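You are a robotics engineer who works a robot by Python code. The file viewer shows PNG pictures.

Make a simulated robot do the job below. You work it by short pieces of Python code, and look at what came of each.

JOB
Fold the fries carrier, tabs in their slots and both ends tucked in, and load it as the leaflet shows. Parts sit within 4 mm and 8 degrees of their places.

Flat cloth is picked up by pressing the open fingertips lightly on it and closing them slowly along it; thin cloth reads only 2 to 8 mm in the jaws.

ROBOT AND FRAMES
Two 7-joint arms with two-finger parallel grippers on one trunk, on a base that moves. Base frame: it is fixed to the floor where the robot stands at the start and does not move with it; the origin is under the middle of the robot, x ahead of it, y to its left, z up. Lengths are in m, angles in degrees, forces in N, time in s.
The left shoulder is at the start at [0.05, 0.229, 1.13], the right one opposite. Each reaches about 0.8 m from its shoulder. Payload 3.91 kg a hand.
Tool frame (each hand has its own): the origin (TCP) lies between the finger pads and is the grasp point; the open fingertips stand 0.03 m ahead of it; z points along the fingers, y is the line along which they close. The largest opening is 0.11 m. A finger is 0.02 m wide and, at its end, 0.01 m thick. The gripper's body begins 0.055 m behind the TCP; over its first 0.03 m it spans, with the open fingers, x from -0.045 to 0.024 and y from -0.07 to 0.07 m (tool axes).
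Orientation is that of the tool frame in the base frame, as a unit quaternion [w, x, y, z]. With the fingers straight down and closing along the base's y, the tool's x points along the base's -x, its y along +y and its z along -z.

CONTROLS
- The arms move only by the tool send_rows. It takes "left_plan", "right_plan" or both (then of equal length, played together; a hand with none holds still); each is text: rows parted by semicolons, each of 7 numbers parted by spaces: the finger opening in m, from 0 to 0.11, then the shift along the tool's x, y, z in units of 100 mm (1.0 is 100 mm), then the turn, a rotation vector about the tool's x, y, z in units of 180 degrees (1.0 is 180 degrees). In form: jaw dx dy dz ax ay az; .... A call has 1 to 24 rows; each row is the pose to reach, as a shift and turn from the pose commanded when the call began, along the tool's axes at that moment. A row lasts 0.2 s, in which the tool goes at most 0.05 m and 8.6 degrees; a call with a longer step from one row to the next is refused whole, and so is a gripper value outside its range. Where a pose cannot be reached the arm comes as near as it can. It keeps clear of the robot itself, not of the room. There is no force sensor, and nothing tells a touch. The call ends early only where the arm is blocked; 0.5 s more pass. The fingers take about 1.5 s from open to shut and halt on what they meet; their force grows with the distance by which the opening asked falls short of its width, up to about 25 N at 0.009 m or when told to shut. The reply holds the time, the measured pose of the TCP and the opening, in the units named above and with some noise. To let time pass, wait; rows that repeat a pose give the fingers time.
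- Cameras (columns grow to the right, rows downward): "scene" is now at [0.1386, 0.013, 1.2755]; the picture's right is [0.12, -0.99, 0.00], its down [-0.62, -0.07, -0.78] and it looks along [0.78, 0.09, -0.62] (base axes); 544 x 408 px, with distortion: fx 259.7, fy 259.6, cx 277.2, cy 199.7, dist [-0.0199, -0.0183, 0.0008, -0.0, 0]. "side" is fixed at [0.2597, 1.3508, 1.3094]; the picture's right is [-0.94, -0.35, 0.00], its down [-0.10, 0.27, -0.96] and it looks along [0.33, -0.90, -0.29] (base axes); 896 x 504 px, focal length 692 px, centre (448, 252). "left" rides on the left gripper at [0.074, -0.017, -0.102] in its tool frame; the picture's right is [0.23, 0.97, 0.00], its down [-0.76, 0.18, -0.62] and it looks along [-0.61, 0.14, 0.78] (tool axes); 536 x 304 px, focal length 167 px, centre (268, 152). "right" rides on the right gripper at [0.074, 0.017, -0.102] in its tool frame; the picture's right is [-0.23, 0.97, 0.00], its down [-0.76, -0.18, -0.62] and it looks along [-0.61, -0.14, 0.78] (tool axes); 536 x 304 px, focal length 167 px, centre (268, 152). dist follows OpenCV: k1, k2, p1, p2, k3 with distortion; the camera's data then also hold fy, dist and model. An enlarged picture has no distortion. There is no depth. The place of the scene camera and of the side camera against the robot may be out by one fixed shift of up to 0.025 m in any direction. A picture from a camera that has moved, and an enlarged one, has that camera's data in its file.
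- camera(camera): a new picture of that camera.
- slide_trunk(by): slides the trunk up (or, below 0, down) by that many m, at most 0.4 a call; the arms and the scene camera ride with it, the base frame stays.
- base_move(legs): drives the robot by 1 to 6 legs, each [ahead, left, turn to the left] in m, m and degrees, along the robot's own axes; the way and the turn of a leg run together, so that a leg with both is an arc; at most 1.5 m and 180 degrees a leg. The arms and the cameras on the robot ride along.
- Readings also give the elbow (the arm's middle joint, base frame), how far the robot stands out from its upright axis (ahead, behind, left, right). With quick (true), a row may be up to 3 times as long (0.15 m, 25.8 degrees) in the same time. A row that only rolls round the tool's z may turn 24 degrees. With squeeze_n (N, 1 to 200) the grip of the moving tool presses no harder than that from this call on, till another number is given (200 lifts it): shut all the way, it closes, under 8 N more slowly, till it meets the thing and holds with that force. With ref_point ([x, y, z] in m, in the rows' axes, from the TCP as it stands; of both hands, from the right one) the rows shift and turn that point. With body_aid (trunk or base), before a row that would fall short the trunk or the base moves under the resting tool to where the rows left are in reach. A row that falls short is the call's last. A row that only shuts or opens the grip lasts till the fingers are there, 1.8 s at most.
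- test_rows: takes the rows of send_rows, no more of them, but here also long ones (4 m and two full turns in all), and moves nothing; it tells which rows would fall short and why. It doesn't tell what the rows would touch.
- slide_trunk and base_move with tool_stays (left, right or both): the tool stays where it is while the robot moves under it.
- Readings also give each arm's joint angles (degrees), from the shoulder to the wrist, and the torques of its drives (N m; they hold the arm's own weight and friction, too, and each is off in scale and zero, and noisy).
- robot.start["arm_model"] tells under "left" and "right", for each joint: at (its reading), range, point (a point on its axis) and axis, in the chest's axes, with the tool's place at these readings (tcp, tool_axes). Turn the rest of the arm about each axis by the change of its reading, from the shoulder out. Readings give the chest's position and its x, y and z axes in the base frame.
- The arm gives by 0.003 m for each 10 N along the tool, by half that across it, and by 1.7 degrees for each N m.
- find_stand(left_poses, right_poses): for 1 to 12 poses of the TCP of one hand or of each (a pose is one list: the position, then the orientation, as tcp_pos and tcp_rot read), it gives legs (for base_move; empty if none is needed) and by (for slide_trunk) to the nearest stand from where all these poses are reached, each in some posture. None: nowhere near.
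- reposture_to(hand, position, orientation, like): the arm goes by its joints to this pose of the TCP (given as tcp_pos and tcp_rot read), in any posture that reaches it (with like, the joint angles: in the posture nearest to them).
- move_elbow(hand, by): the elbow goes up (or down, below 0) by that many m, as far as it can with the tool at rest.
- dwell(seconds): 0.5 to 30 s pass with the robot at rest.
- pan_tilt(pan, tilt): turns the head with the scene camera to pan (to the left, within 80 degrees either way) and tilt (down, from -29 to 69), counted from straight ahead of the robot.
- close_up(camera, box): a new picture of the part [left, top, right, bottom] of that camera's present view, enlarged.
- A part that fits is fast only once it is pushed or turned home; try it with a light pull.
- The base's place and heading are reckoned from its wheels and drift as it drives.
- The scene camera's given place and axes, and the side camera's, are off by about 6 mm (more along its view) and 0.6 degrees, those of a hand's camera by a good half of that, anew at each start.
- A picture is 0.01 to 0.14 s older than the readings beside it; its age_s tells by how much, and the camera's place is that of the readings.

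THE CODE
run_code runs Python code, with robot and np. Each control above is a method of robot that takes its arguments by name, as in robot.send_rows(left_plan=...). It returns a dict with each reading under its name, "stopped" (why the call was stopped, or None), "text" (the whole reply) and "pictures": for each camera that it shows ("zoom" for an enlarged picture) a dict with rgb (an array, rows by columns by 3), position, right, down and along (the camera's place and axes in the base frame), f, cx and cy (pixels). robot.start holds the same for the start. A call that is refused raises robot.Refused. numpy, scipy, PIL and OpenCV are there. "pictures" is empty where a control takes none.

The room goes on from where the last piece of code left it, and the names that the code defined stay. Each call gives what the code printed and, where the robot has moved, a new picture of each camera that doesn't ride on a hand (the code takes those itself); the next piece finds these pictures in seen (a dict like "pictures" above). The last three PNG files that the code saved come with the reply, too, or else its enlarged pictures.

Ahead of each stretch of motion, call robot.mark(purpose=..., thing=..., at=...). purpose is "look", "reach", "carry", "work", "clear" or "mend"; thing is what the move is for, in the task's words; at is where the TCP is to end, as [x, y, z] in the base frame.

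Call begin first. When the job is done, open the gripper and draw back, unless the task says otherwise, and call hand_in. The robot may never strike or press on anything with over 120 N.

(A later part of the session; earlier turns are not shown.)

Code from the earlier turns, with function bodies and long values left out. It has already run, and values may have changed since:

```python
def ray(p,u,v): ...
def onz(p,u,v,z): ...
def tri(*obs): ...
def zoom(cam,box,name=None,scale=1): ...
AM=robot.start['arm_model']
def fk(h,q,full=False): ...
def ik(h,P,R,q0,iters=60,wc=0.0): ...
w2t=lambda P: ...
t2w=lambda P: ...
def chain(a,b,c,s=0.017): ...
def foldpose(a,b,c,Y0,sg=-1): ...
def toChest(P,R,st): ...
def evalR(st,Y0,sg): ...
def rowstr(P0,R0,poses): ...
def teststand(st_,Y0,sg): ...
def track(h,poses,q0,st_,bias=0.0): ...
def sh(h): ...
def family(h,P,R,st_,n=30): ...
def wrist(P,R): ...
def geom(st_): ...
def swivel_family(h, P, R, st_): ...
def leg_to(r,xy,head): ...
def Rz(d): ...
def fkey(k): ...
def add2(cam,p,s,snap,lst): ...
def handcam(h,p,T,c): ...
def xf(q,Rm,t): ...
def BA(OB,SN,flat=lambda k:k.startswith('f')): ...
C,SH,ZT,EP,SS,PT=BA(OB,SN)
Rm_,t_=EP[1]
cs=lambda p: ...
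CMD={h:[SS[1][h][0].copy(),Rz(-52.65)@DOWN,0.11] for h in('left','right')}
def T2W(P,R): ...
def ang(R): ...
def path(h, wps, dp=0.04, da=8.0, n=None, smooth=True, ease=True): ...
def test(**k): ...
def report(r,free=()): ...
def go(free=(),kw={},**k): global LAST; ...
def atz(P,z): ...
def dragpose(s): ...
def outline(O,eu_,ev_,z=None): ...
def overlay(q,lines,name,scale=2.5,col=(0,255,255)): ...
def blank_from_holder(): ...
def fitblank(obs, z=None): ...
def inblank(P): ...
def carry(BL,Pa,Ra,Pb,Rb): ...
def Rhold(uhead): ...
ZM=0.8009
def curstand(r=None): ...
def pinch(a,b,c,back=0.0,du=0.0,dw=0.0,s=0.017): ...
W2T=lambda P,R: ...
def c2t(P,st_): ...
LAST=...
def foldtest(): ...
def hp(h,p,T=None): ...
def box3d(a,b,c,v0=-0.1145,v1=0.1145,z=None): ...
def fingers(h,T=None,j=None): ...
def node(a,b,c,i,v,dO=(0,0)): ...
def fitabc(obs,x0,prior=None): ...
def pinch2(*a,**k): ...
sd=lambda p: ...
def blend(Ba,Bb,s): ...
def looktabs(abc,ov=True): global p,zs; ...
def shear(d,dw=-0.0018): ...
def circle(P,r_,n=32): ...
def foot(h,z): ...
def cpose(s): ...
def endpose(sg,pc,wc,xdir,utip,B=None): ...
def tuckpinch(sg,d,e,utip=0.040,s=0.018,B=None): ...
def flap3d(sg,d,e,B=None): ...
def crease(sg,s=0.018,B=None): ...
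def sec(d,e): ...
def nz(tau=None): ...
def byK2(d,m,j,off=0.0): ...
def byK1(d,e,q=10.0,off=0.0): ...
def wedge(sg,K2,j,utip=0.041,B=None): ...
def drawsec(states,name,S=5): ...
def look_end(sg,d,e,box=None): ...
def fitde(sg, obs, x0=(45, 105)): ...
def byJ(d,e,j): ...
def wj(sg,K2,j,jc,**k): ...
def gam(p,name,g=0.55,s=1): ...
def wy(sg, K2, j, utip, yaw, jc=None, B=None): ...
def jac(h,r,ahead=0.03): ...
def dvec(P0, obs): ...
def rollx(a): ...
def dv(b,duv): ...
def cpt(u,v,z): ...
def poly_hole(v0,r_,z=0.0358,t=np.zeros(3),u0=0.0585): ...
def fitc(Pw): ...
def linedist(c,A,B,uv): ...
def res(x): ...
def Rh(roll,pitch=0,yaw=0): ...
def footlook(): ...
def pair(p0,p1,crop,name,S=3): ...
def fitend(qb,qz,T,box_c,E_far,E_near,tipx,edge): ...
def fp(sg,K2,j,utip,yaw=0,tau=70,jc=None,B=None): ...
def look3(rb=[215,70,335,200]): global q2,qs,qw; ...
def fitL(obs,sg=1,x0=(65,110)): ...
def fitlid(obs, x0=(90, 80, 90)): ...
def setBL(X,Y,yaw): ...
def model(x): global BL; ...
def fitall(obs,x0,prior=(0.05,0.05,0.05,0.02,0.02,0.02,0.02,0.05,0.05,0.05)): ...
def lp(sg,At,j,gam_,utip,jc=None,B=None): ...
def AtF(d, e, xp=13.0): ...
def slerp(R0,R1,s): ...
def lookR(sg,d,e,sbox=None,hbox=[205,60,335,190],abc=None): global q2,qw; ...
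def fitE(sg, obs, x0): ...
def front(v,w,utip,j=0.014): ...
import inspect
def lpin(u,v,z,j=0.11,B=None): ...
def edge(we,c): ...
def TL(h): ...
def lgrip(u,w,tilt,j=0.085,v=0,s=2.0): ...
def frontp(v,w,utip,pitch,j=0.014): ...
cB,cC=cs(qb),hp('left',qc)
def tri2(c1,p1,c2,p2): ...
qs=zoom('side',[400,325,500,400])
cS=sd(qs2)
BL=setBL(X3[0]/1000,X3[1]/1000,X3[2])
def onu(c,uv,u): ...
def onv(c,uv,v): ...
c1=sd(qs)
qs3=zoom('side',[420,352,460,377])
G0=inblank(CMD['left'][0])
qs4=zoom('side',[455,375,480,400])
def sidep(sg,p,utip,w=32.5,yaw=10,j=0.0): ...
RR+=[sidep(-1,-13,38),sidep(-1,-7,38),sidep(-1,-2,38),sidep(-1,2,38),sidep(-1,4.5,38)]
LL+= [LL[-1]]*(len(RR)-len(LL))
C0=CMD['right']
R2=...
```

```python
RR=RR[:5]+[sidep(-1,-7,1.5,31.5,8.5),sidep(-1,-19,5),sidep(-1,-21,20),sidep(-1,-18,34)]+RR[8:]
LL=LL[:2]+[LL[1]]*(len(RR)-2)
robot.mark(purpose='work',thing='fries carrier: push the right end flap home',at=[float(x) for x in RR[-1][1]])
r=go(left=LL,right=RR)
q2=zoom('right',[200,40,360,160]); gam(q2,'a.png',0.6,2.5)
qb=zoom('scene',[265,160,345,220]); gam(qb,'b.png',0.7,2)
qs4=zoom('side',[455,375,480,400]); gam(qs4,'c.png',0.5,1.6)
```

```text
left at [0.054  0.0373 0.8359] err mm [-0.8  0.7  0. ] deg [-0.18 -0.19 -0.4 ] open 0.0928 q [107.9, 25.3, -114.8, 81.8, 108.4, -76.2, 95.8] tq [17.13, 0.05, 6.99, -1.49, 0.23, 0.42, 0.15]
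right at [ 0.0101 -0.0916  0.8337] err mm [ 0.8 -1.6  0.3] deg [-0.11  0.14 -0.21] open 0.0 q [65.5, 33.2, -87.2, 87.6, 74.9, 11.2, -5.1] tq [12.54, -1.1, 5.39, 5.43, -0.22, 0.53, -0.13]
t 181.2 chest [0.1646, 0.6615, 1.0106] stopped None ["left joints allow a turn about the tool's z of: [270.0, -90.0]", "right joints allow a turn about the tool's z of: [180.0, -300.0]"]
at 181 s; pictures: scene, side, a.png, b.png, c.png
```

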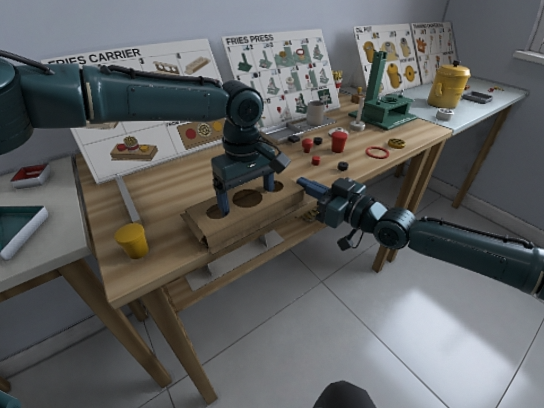

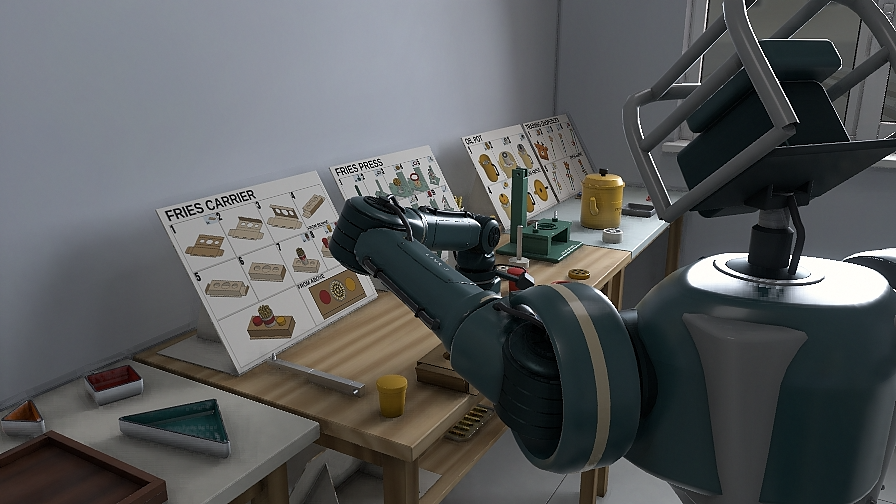

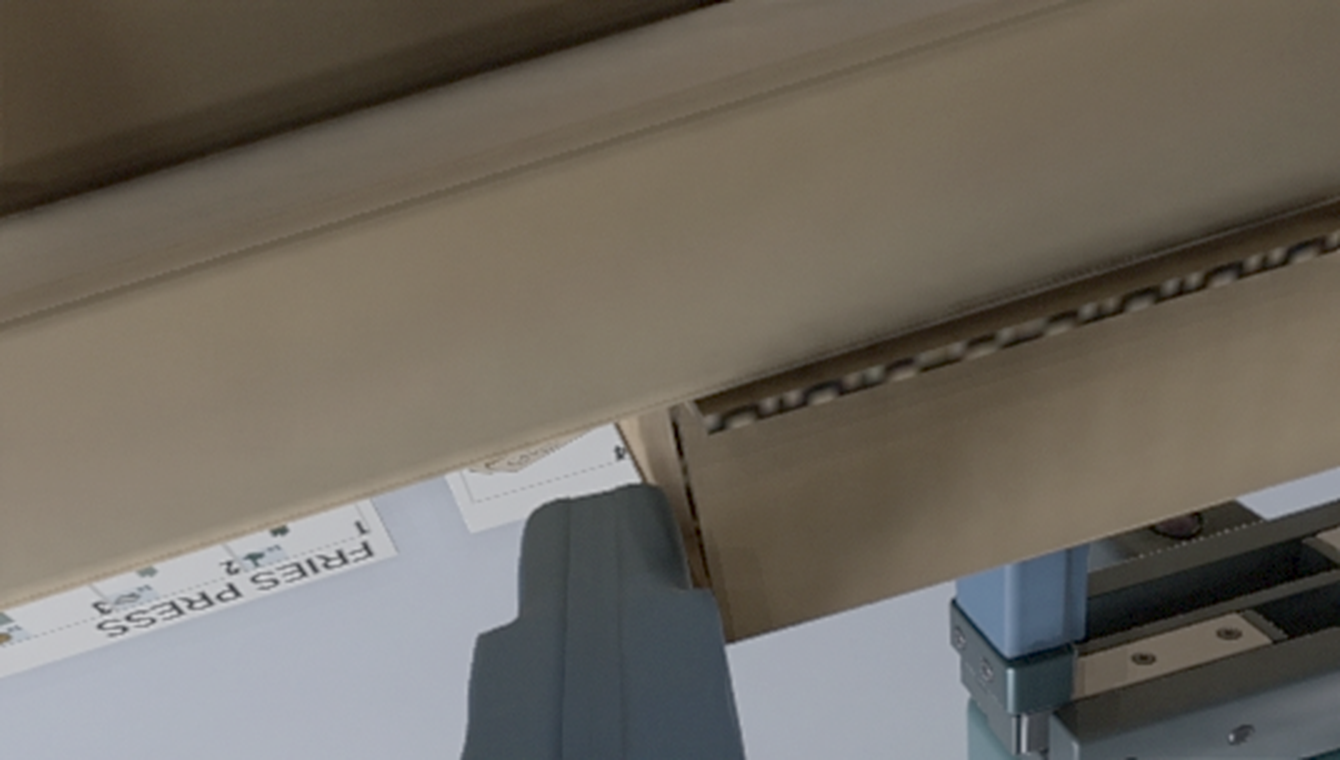

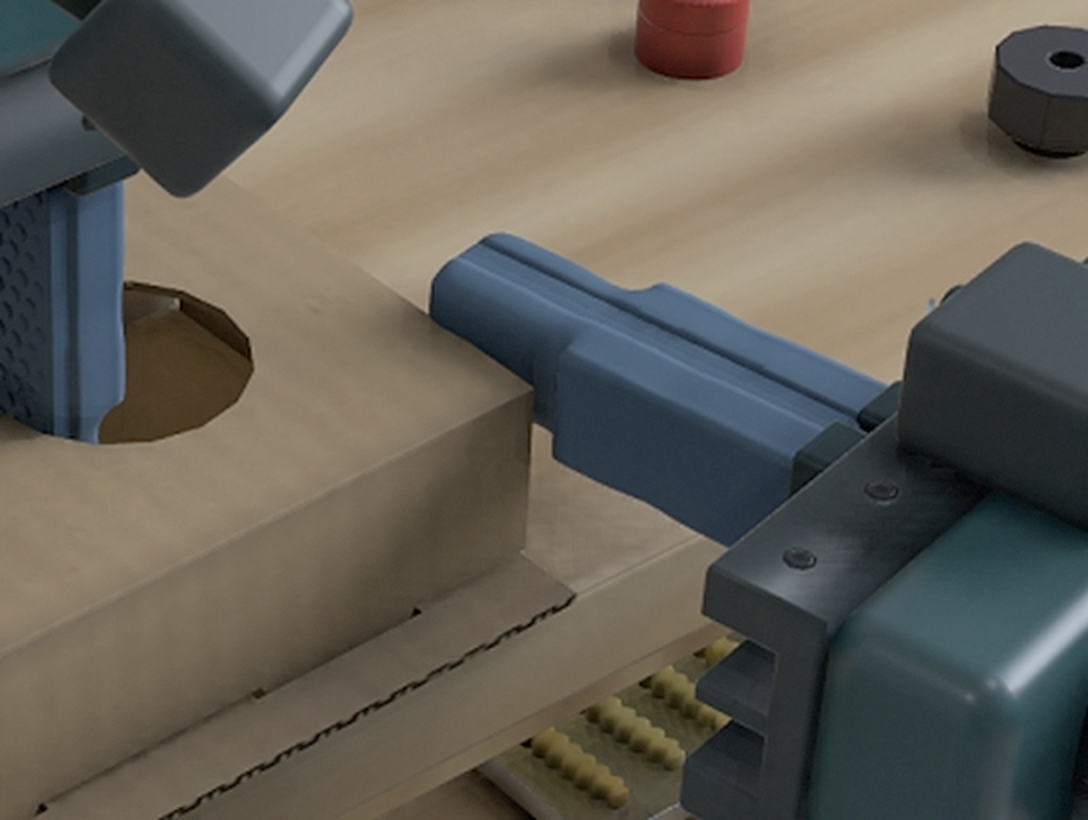

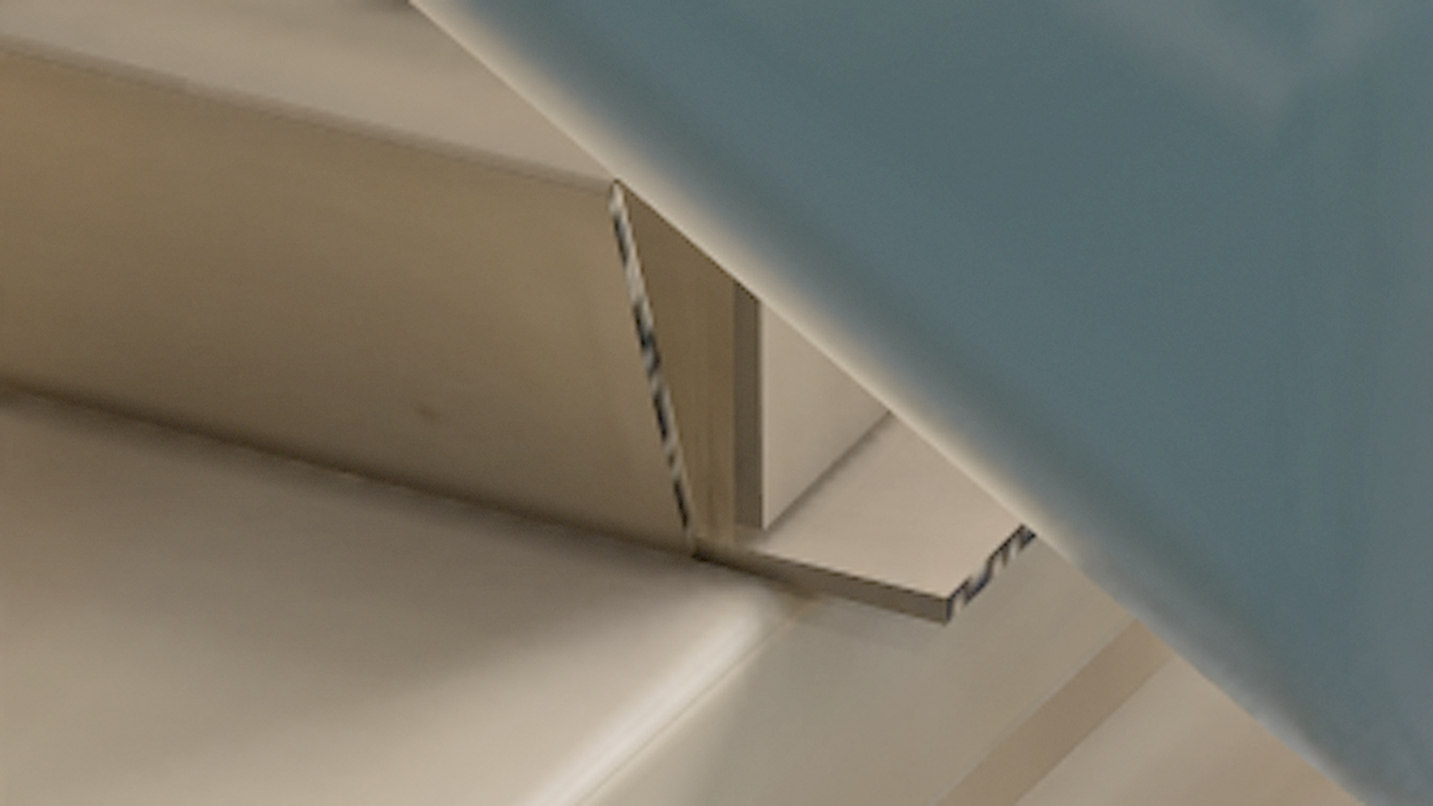

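```python
q2=zoom('right',[255,85,305,145]); 
cR=hp('right',q2,TL('right'))
gam(q2,'a.png',0.55,2.5)
Ls=box3d(90,90,90)+[flap3d(-1,d,180-d)[0][:2] for d in (82,86,90,94)]
overlay(cR,Ls,'b.png',2.5)
```

```text
at 181 s; pictures: a.png, b.png
```

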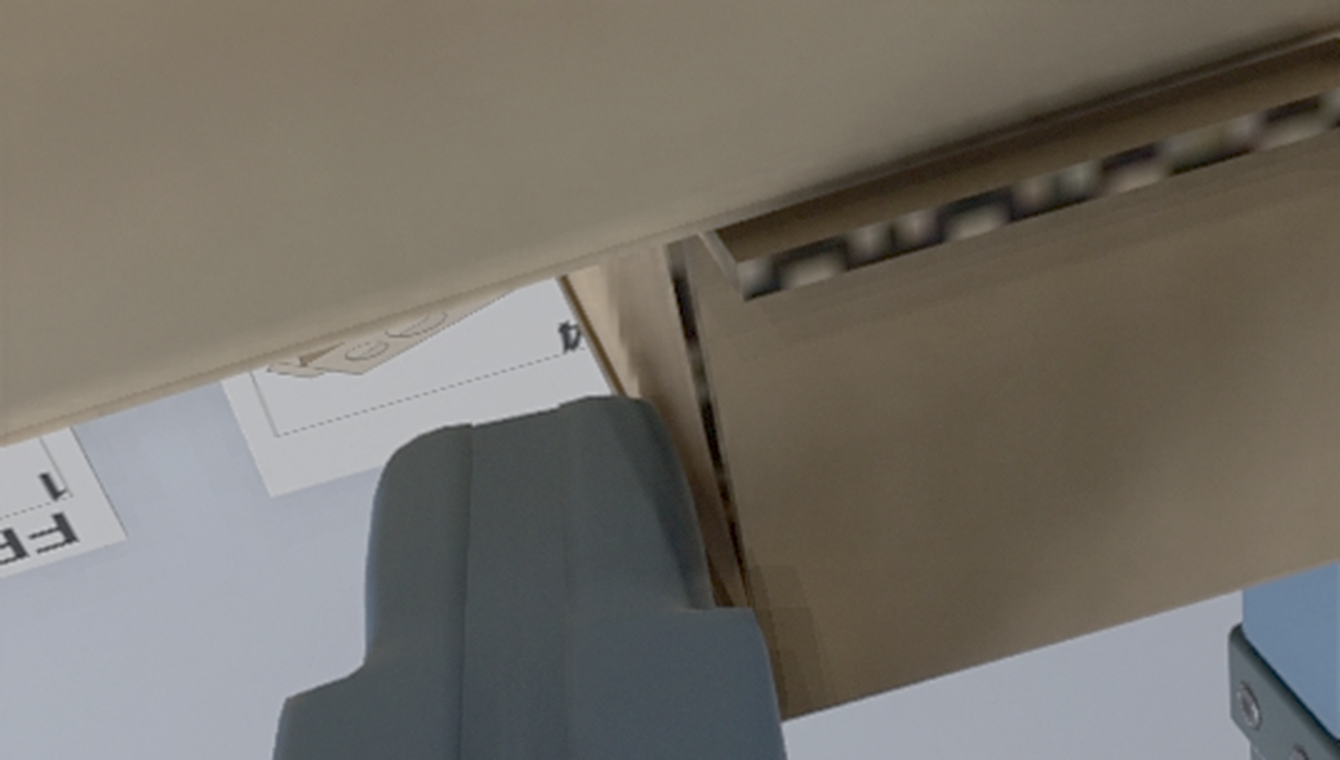

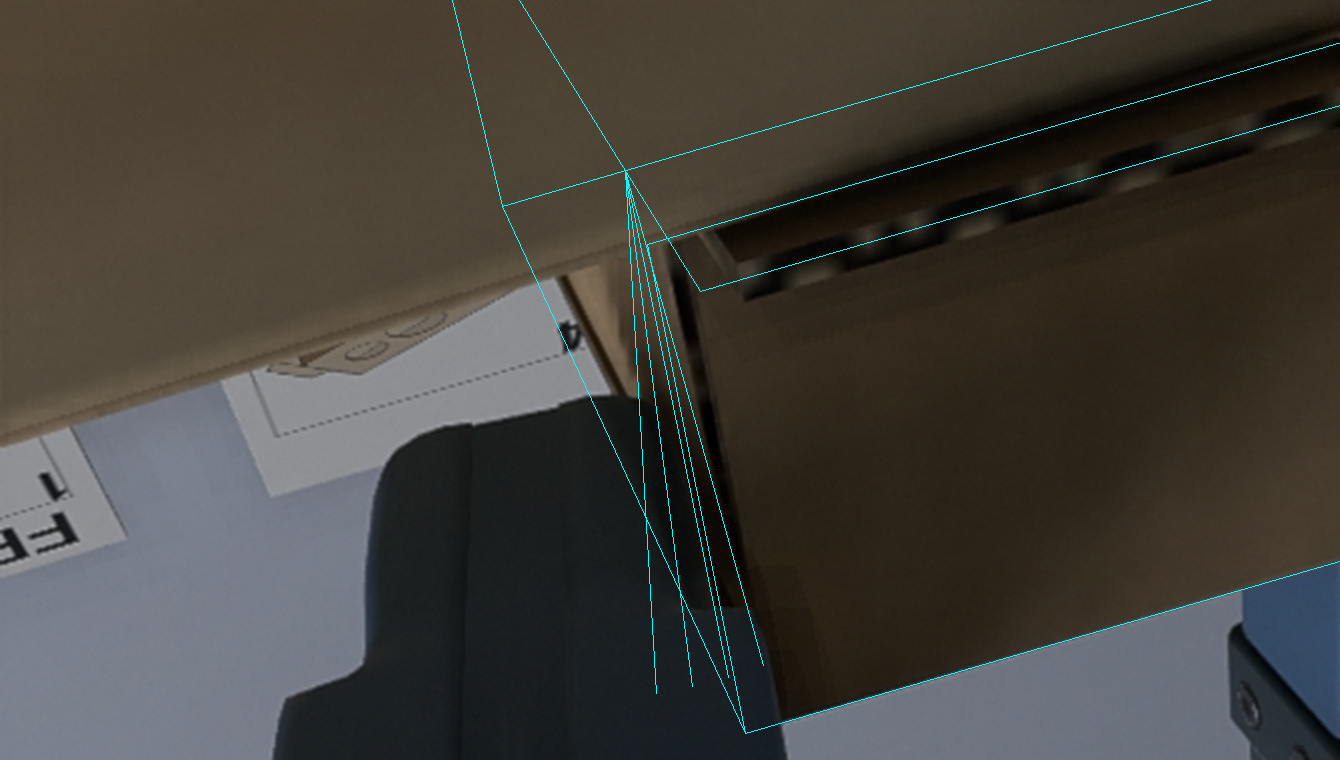

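```python
RR=[sidep(-1,-3,37),sidep(-1,-8,22),sidep(-1,-6,3,yaw=8)]
C0=CMD['right']; CMD['right']=[RR[-1][1],RR[-1][2],0.0]
RR+=path('right',[sidep(-1,20,-1,yaw=5),sidep(1,-8,0,yaw=7)],dp=0.042,ease=False); CMD['right']=C0
RR+=[sidep(1,-21,4,yaw=9.5),sidep(1,-23,19),sidep(1,-20,34),sidep(1,-14,38),sidep(1,-8,38),sidep(1,-2,38),sidep(1,2,38),sidep(1,4.3,38)]
for j,P,R in RR: 
    print(inblank(P+R@np.array([0,0.01,0.03])).round(1),inblank(P+R@np.array([0,-0.01,0.03])).round(1))
print(test(right=RR))
```

```text
[  37.  -117.5] [  40.5 -137.2]
[  22.  -122.5] [  25.5 -142.2]
[   3.  -120.5] [   5.8 -140.3]
[ -0.8 -84.3] [   0.7 -104.2]
[ -0.2 -47.5] [  0.7 -67.5]
[ 0.4 -8.7] [  0.6 -28.7]
[ 0.9 28.1] [0.5 8.1]
[ 1.5 66.8] [ 0.4 46.9]
[  2.  103.6] [ 0.2 83.7]
[  2.4 142.4] [ -0.  122.5]
[  7.3 155.2] [  4.  135.5]
[ 22.5 157.2] [ 19.  137.5]
[ 37.5 154.2] [ 34.  134.5]
[ 41.5 148.2] [ 38.  128.5]
[ 41.5 142.2] [ 38.  122.5]
[ 41.5 136.2] [ 38.  116.5]
[ 41.5 132.2] [ 38.  112.5]
[ 41.5 129.9] [ 38.  110.2]
every row is in reach
at 181 s; pictures: scene, side
```

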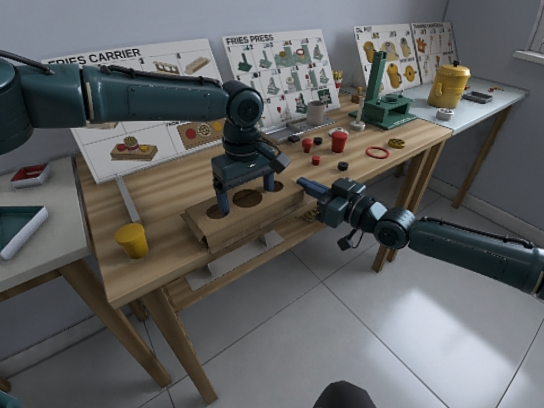

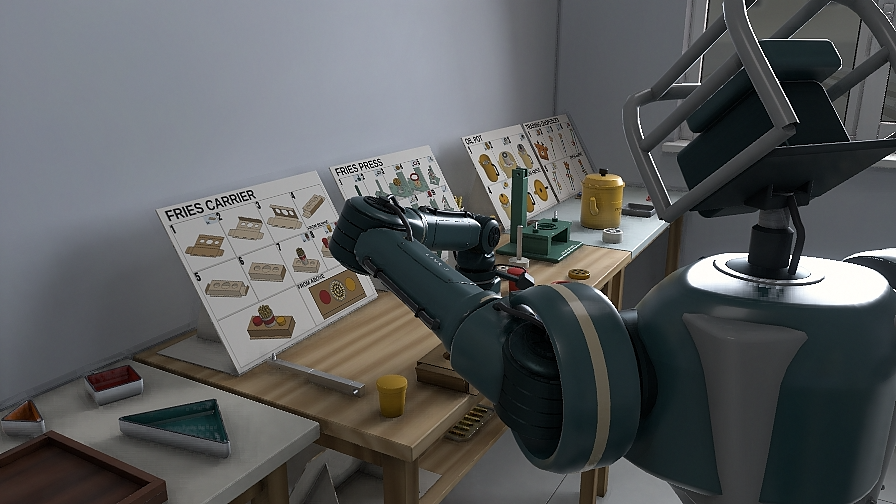

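```python
RR=[sidep(-1,-4,36),sidep(-1,-10,20),sidep(-1,-10,3,yaw=9),sidep(-1,6,-3,yaw=7)]
C0=CMD['right']; CMD['right']=[RR[-1][1],RR[-1][2],0.0]
RR+=path('right',[sidep(1,-8,-1,yaw=7)],dp=0.04,ease=False); CMD['right']=C0
RR+=[sidep(1,-21,4,yaw=9.5),sidep(1,-23,19),sidep(1,-20,34),sidep(1,-14,38),sidep(1,-8,38),sidep(1,-2,38),sidep(1,2,38),sidep(1,4.3,38)]
t_=t_ if False else t_
tt=test(right=RR); print(tt)
if 'every row' in tt:
    robot.mark(purpose='work',thing='fries carrier: push the left end flap home',at=[float(x) for x in RR[-1][1]])
    r=go(right=RR)
    q2=zoom('right',[200,40,360,160]); gam(q2,'a.png',0.6,2.5)
    qw=zoom('scene',[175,140,335,260]); gam(qw,'b.png',0.7,2)
    qs=zoom('side',[400,325,500,400]); gam(qs,'c.png',0.5,1.3)
```

```text
every row is in reach
left at [0.054  0.0368 0.8364] err mm [-0.7  0.2  0.5] deg [-0.2  -0.08 -0.06] open 0.0928 q [107.8, 24.9, -114.8, 81.2, 108.5, -76.3, 96.0] tq [17.02, 0.2, 5.59, -0.9, 0.45, -0.54, 0.04]
right at [-0.      0.1637  0.8335] err mm [0.1 3.5 0.1] deg [-0.    0.08  0.53] open 0.0 q [58.7, 2.0, -98.8, 104.9, 147.1, 69.6, -89.5] tq [11.79, 0.14, 6.71, 2.67, -0.98, 1.03, -0.04]
t 185.6 chest [0.1651, 0.6615, 1.0105] stopped None ["right joints allow a turn about the tool's z of: [130.0, -110.0]"]
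at 186 s; pictures: scene, side, a.png, b.png, c.png
```

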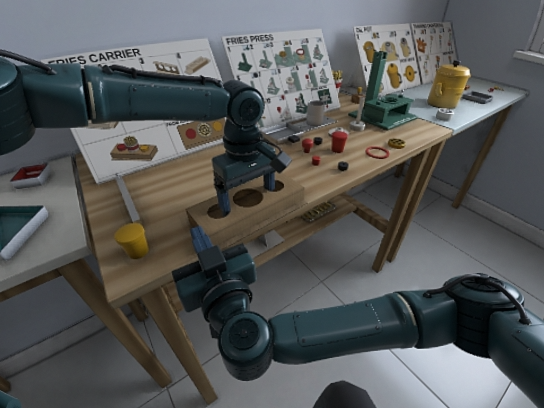

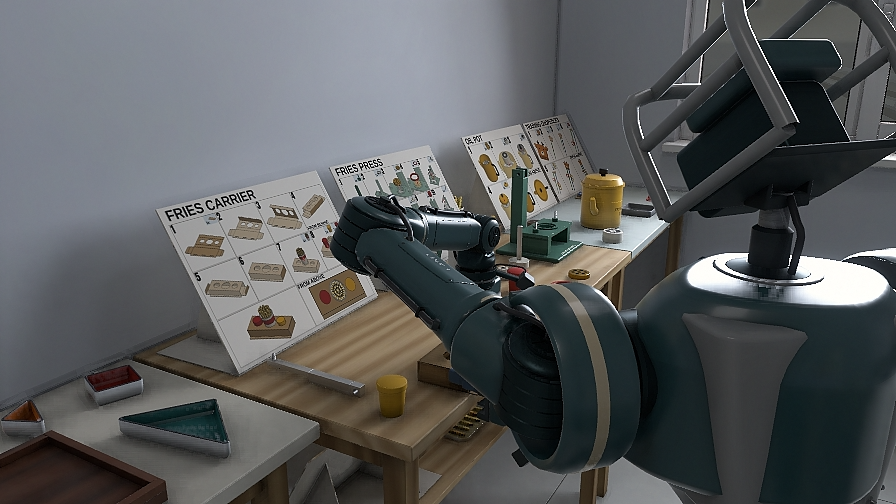

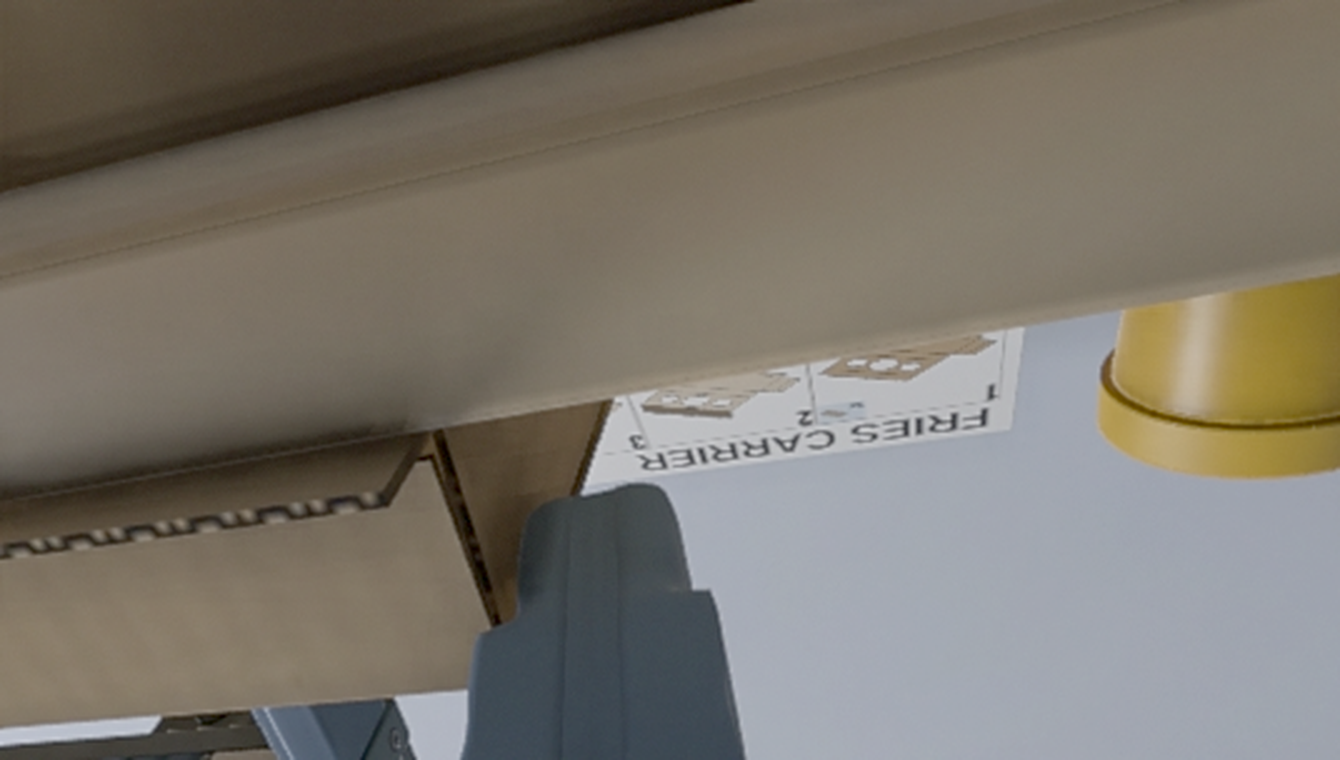

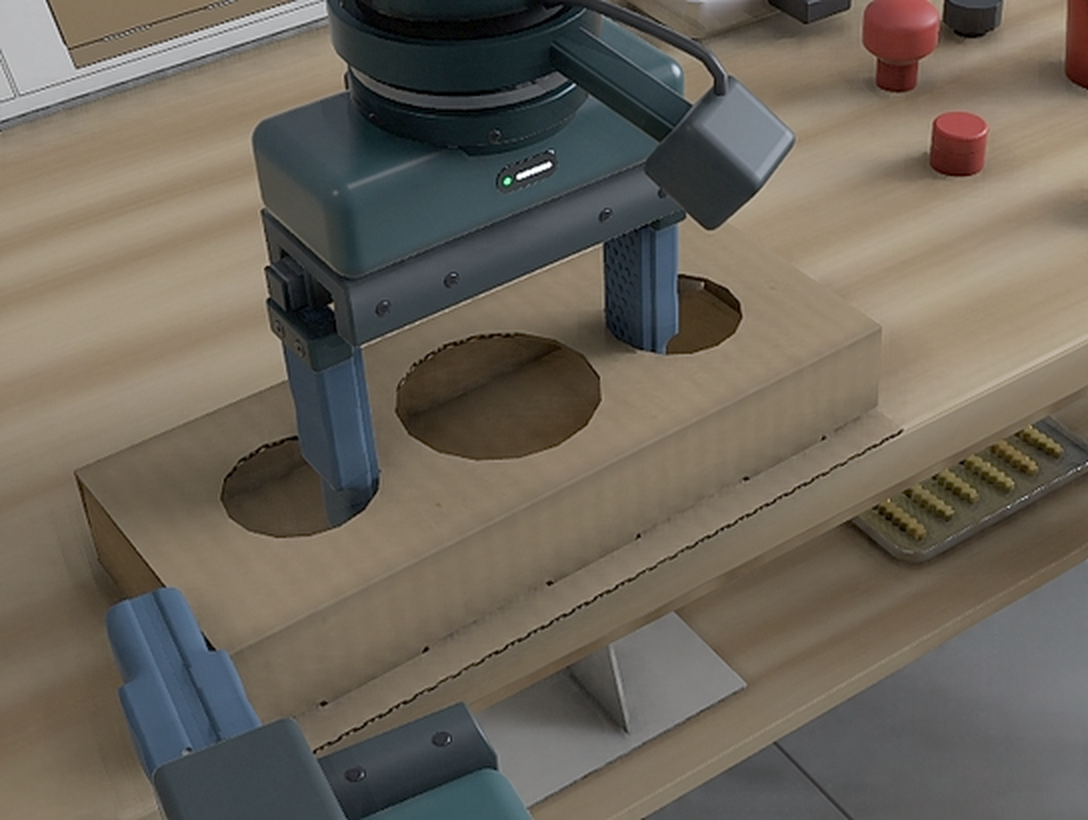

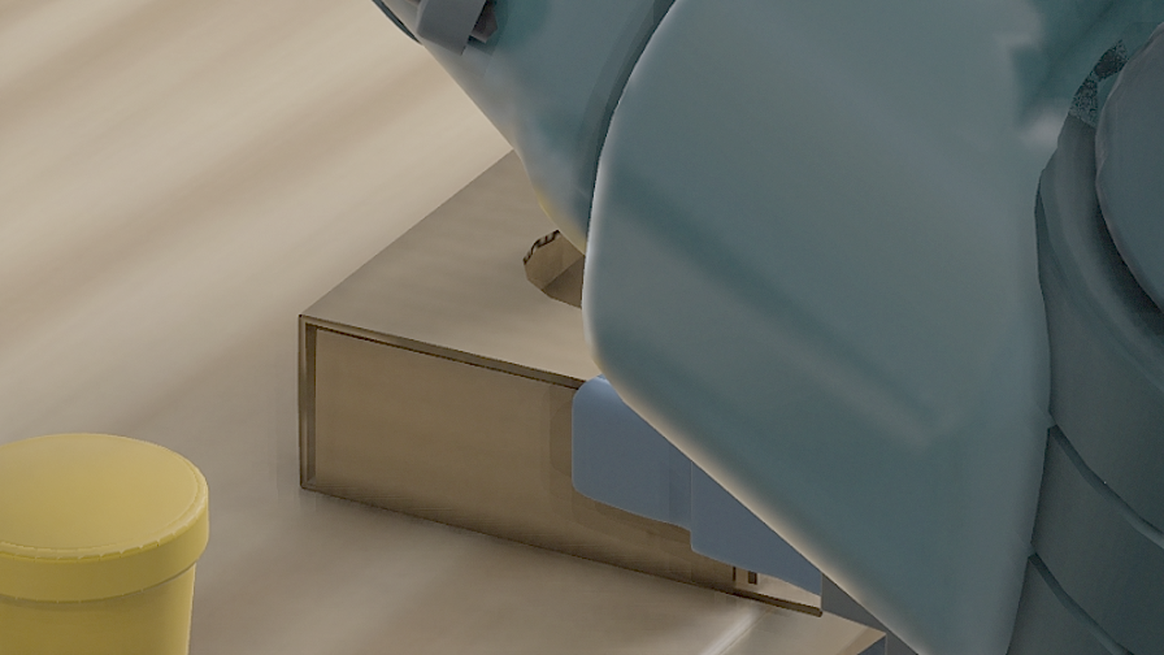

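```python
qf=zoom('scene',[305,45,395,125]); gam(qf,'a.png',0.8,2)
qg=zoom('side',[430,160,560,260]); gam(qg,'b.png',0.8,1.4)
qh=zoom('side',[225,200,385,360]); gam(qh,'c.png',0.9,1.6)
```

```text
at 186 s; pictures: a.png, b.png, c.png
```

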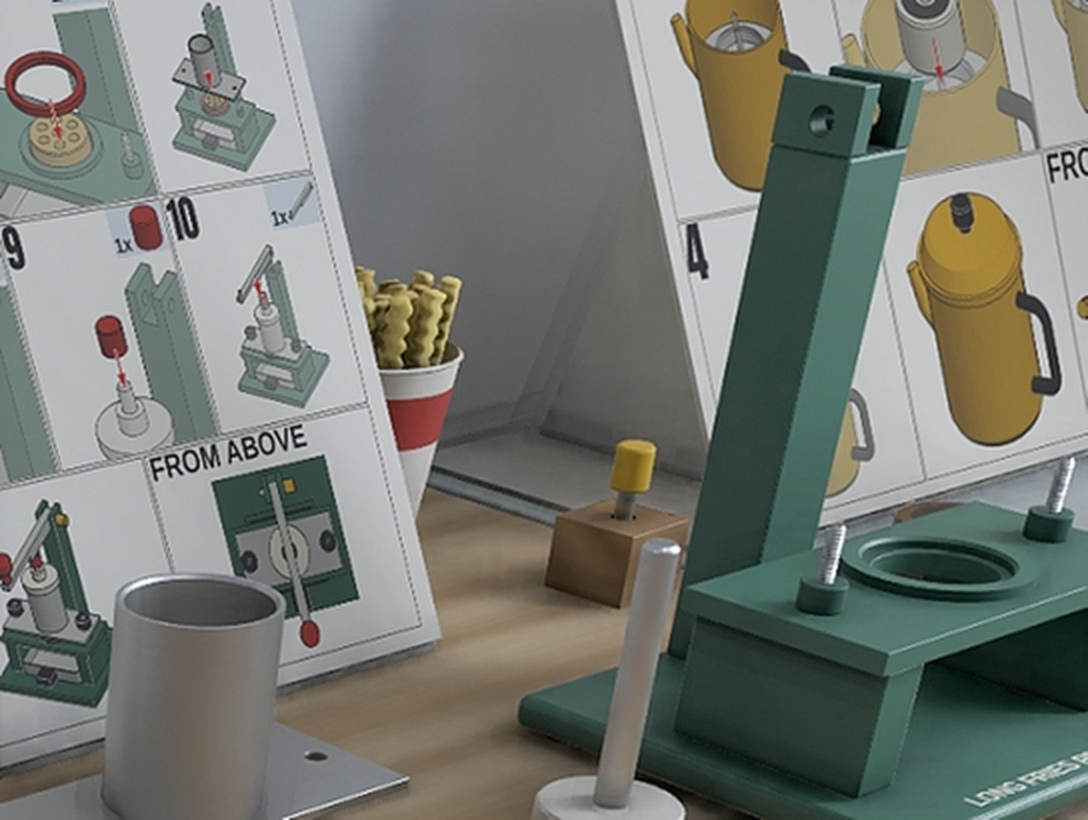

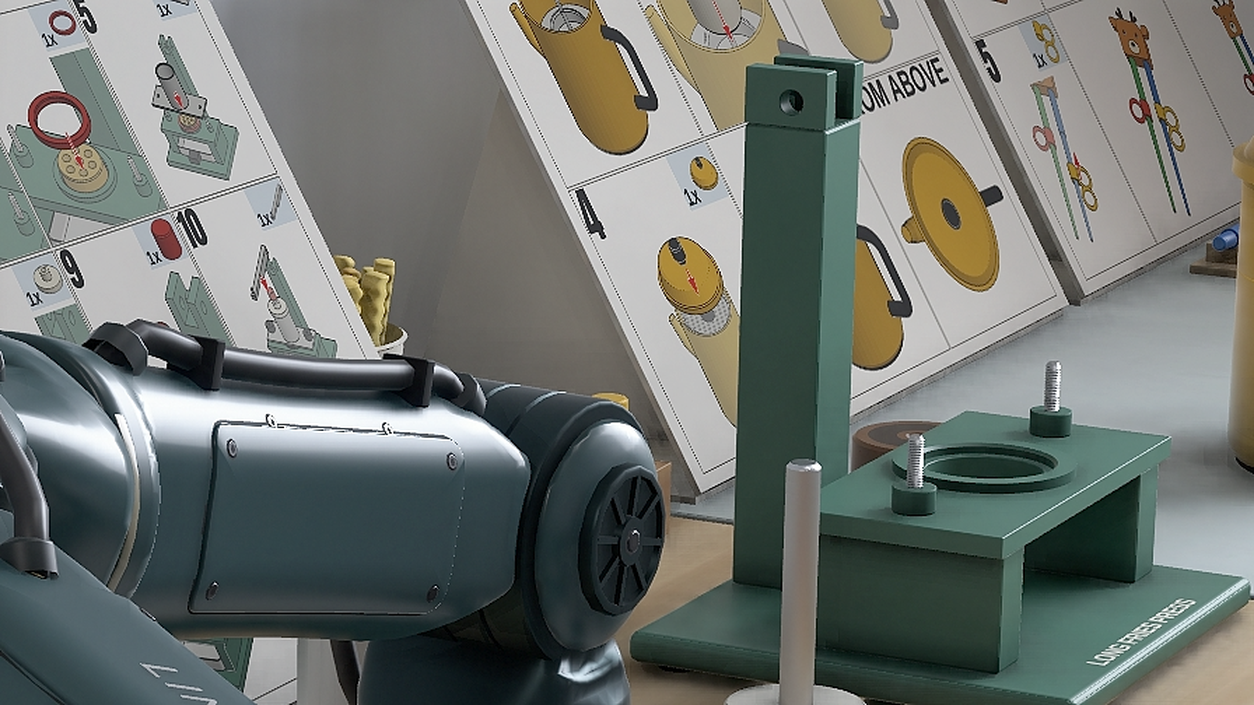

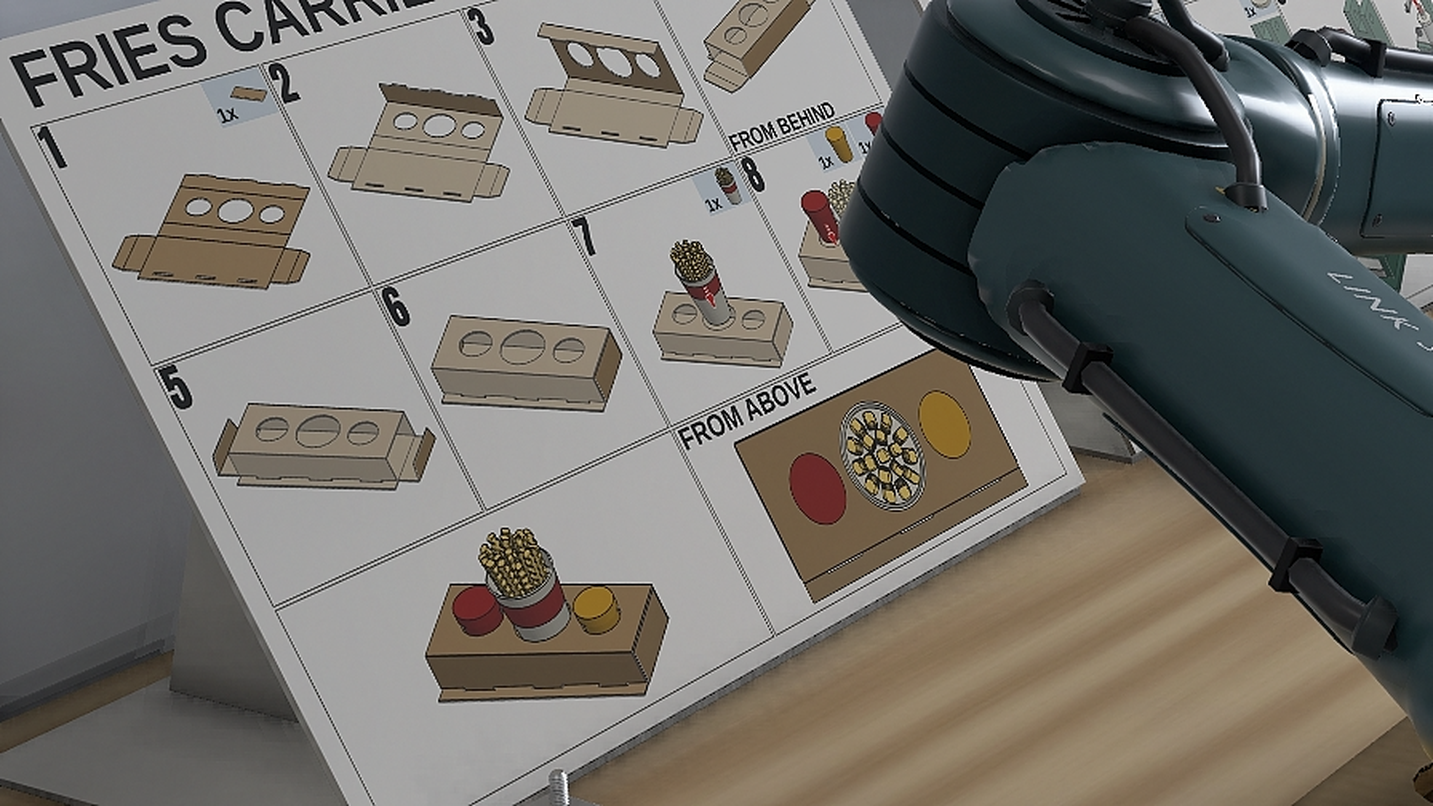

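```python
cF,cG=cs(qf),sd(qg)
def T2(a,b):
    X,e=tri((cF,a[0]/2,a[1]/2),(cG,b[0]/1.4,b[1]/1.4)); return w2t(X).round(4),e
print('fry top',T2((452,278),(385,260)))
print('rim right',T2((464,355),(408,337)))
print('col top L',T2((786,73),(749,66)))
print('col top R',T2((924,74),(863,62)))
print('col shoulder',T2((851,156),(831,130)))
print('pin top',T2((635,443),(610,397)))
print('rod top',T2((661,545),(804,465)))
print('base corner',T2((520,705),(632,640)))
def Z(c,uv,s,z=0.8): return w2t(onz(c,uv[0]/s,uv[1]/s,z)).round(4)
for n_,uv in (('leaflet R foot',(437,645)),('leaflet foot',(0,778)),('block',(546,586)),('block',(619,608)),('base',(522,726)),('oil leaflet stand',(545,435)),('table end',(428,487)),('table end',(553,527)),('cup edge',(417,520))): print(n_,Z(cF,uv,2))
print('oil leaflet foot', Z(cG,(697,500),1.4), Z(cG,(1065,312),1.4))
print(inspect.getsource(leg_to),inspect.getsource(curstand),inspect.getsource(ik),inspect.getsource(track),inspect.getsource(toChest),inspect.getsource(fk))
```

```text
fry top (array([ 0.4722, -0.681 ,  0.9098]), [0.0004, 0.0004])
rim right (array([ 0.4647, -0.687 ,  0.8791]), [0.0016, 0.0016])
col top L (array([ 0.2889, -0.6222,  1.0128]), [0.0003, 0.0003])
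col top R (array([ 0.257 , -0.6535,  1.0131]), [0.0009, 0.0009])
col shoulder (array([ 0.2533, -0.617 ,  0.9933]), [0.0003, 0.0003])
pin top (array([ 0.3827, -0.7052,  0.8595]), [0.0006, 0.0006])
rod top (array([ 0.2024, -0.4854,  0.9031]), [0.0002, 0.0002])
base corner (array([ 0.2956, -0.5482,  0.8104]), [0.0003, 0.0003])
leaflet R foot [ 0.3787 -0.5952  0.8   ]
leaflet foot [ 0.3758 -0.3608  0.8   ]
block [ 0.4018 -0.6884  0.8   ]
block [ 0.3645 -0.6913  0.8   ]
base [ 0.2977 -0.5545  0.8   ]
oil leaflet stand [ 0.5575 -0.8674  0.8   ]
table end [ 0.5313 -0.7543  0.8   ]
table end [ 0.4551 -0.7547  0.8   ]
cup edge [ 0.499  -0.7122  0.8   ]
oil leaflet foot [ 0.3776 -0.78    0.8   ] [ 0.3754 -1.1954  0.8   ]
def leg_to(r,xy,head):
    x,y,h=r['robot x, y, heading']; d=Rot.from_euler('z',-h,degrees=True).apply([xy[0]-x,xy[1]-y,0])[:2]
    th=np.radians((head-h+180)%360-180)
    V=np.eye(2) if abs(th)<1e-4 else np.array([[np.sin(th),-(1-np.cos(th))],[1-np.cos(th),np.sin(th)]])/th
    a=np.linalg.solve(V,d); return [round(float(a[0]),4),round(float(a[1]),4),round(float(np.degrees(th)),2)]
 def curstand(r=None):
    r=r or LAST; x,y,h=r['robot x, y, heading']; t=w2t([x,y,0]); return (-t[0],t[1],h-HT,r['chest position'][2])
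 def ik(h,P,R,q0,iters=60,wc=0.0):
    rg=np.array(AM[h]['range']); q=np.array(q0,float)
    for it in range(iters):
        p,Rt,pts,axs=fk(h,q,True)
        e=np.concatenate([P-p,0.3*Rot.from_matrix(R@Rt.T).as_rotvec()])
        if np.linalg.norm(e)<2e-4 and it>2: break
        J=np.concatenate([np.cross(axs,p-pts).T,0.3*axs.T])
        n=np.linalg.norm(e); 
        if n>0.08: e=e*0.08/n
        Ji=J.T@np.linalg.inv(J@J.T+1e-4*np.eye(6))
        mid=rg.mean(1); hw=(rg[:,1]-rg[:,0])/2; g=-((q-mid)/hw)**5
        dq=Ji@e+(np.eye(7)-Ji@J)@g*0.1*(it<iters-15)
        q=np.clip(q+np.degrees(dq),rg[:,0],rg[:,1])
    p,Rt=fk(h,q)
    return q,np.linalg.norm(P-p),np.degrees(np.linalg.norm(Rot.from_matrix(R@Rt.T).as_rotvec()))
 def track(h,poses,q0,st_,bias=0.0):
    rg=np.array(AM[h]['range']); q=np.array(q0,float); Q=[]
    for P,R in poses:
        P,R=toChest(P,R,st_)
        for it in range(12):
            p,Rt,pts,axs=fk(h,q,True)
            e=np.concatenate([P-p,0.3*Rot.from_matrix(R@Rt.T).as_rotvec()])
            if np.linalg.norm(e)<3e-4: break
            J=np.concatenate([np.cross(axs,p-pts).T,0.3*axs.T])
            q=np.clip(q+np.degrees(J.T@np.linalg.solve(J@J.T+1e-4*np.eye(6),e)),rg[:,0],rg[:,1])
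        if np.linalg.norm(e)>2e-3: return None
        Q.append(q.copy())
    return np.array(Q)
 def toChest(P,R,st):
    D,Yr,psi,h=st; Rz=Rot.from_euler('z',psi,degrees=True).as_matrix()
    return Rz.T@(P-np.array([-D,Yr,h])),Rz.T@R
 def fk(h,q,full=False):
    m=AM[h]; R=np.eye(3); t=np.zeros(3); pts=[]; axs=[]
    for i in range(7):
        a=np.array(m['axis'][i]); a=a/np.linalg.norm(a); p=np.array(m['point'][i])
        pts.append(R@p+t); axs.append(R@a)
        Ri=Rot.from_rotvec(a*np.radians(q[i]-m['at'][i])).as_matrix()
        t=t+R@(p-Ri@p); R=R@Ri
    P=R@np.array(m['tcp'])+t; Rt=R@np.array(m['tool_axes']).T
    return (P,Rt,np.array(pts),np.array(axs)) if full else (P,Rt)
at 186 s; pictures: none, as the robot has not moved
```

```python
print({k:v for k,v in robot.start.items() if k not in ('text','pictures','arm_model')})
m=AM['right']; 
print(np.round(m['range'],0)); 
P,Rt,pts,axs=fk('right',LAST['right_joint angles'],True); print(pts.round(3)); print(axs.round(2)); print(P.round(3))
print(np.linalg.norm(np.diff(np.vstack([pts,P]),axis=0),axis=1).round(3))
print(LAST['stands out'],curstand())
ps=robot.camera(camera='side')['pictures']['side']; gam(ps,'a.png',0.7,1.6)
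p=robot.camera(camera='scene')['pictures']['scene']; gam(p,'b.png',0.7,2.2)
for n_ in ('scene','side'):
    gam(robot.start['pictures'][n_],'c.png',0.7,1.6)
```

```text
{'stopped': None, 't': 0.0, 'left_tcp_pos': [0.3104, 0.1656, 1.0831], 'left_tcp_rot': [0.001, 0.0, 1.0, 0.001], 'left_opening': 0.1101, 'left_joint angles': [109.7, 49.8, -79.9, 127.8, 115.9, -101.4, 81.8], 'left_joint torques': [11.91, -0.64, 5.94, -1.39, 0.24, -0.03, 0.01], 'left_elbow': [0.2519, 0.4559, 1.2049], 'right_tcp_pos': [0.4122, -0.0595, 1.0959], 'right_tcp_rot': [0.0, 0.0, 1.0, 0.0], 'right_opening': 0.1101, 'right_joint angles': [103.7, 23.9, -78.2, 98.3, -74.6, 105.0, -102.3], 'right_joint torques': [13.28, 0.51, 5.63, -0.77, -0.07, -0.06, -0.08], 'right_elbow': [0.3323, -0.337, 1.2004], 'trunk travel left (down, up)': [-0.35, 0.153], 'robot x, y, heading': [-0.0005, -0.0006, 0.1], 'stands out': [0.457, 0.295, 0.516, 0.398], 'chest position': [0.0002, -0.0019, 1.1306], 'chest axes': [[1.0, 0.0, 0.0], [0.0, 1.0, 0.0], [0.0, 0.0, 1.0]], 'head pan, tilt': [6.8, 38.6]}
[[ -66.  170.]
 [ -23.  147.]
 [-147.  147.]
 [   2.  144.]
 [-164.  164.]
 [-115.  115.]
 [-172.  172.]]
[[ 0.05  -0.165  0.   ]
 [ 0.05  -0.229  0.   ]
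 [ 0.129 -0.232 -0.048]
 [ 0.314 -0.22  -0.164]
 [ 0.304 -0.123 -0.176]
 [ 0.25   0.073 -0.178]
 [ 0.294  0.106 -0.178]]
[[ 0.   -1.    0.  ]
 [-0.52  0.   -0.85]
 [ 0.85 -0.03 -0.52]
 [ 0.52  0.15  0.84]
 [-0.27  0.96 -0.01]
 [ 0.01 -0.01 -1.  ]
 [ 0.81  0.59  0.  ]]
[ 0.403  0.185 -0.178]
[0.064 0.093 0.218 0.098 0.204 0.055 0.135]
[0.586, 0.295, 0.416, 0.295] (np.float64(0.4206663470868035), np.float64(0.3044689117000935), np.float64(-43.26374229974197), 1.0105)
at 186 s; pictures: a.png, b.png, c.png
```

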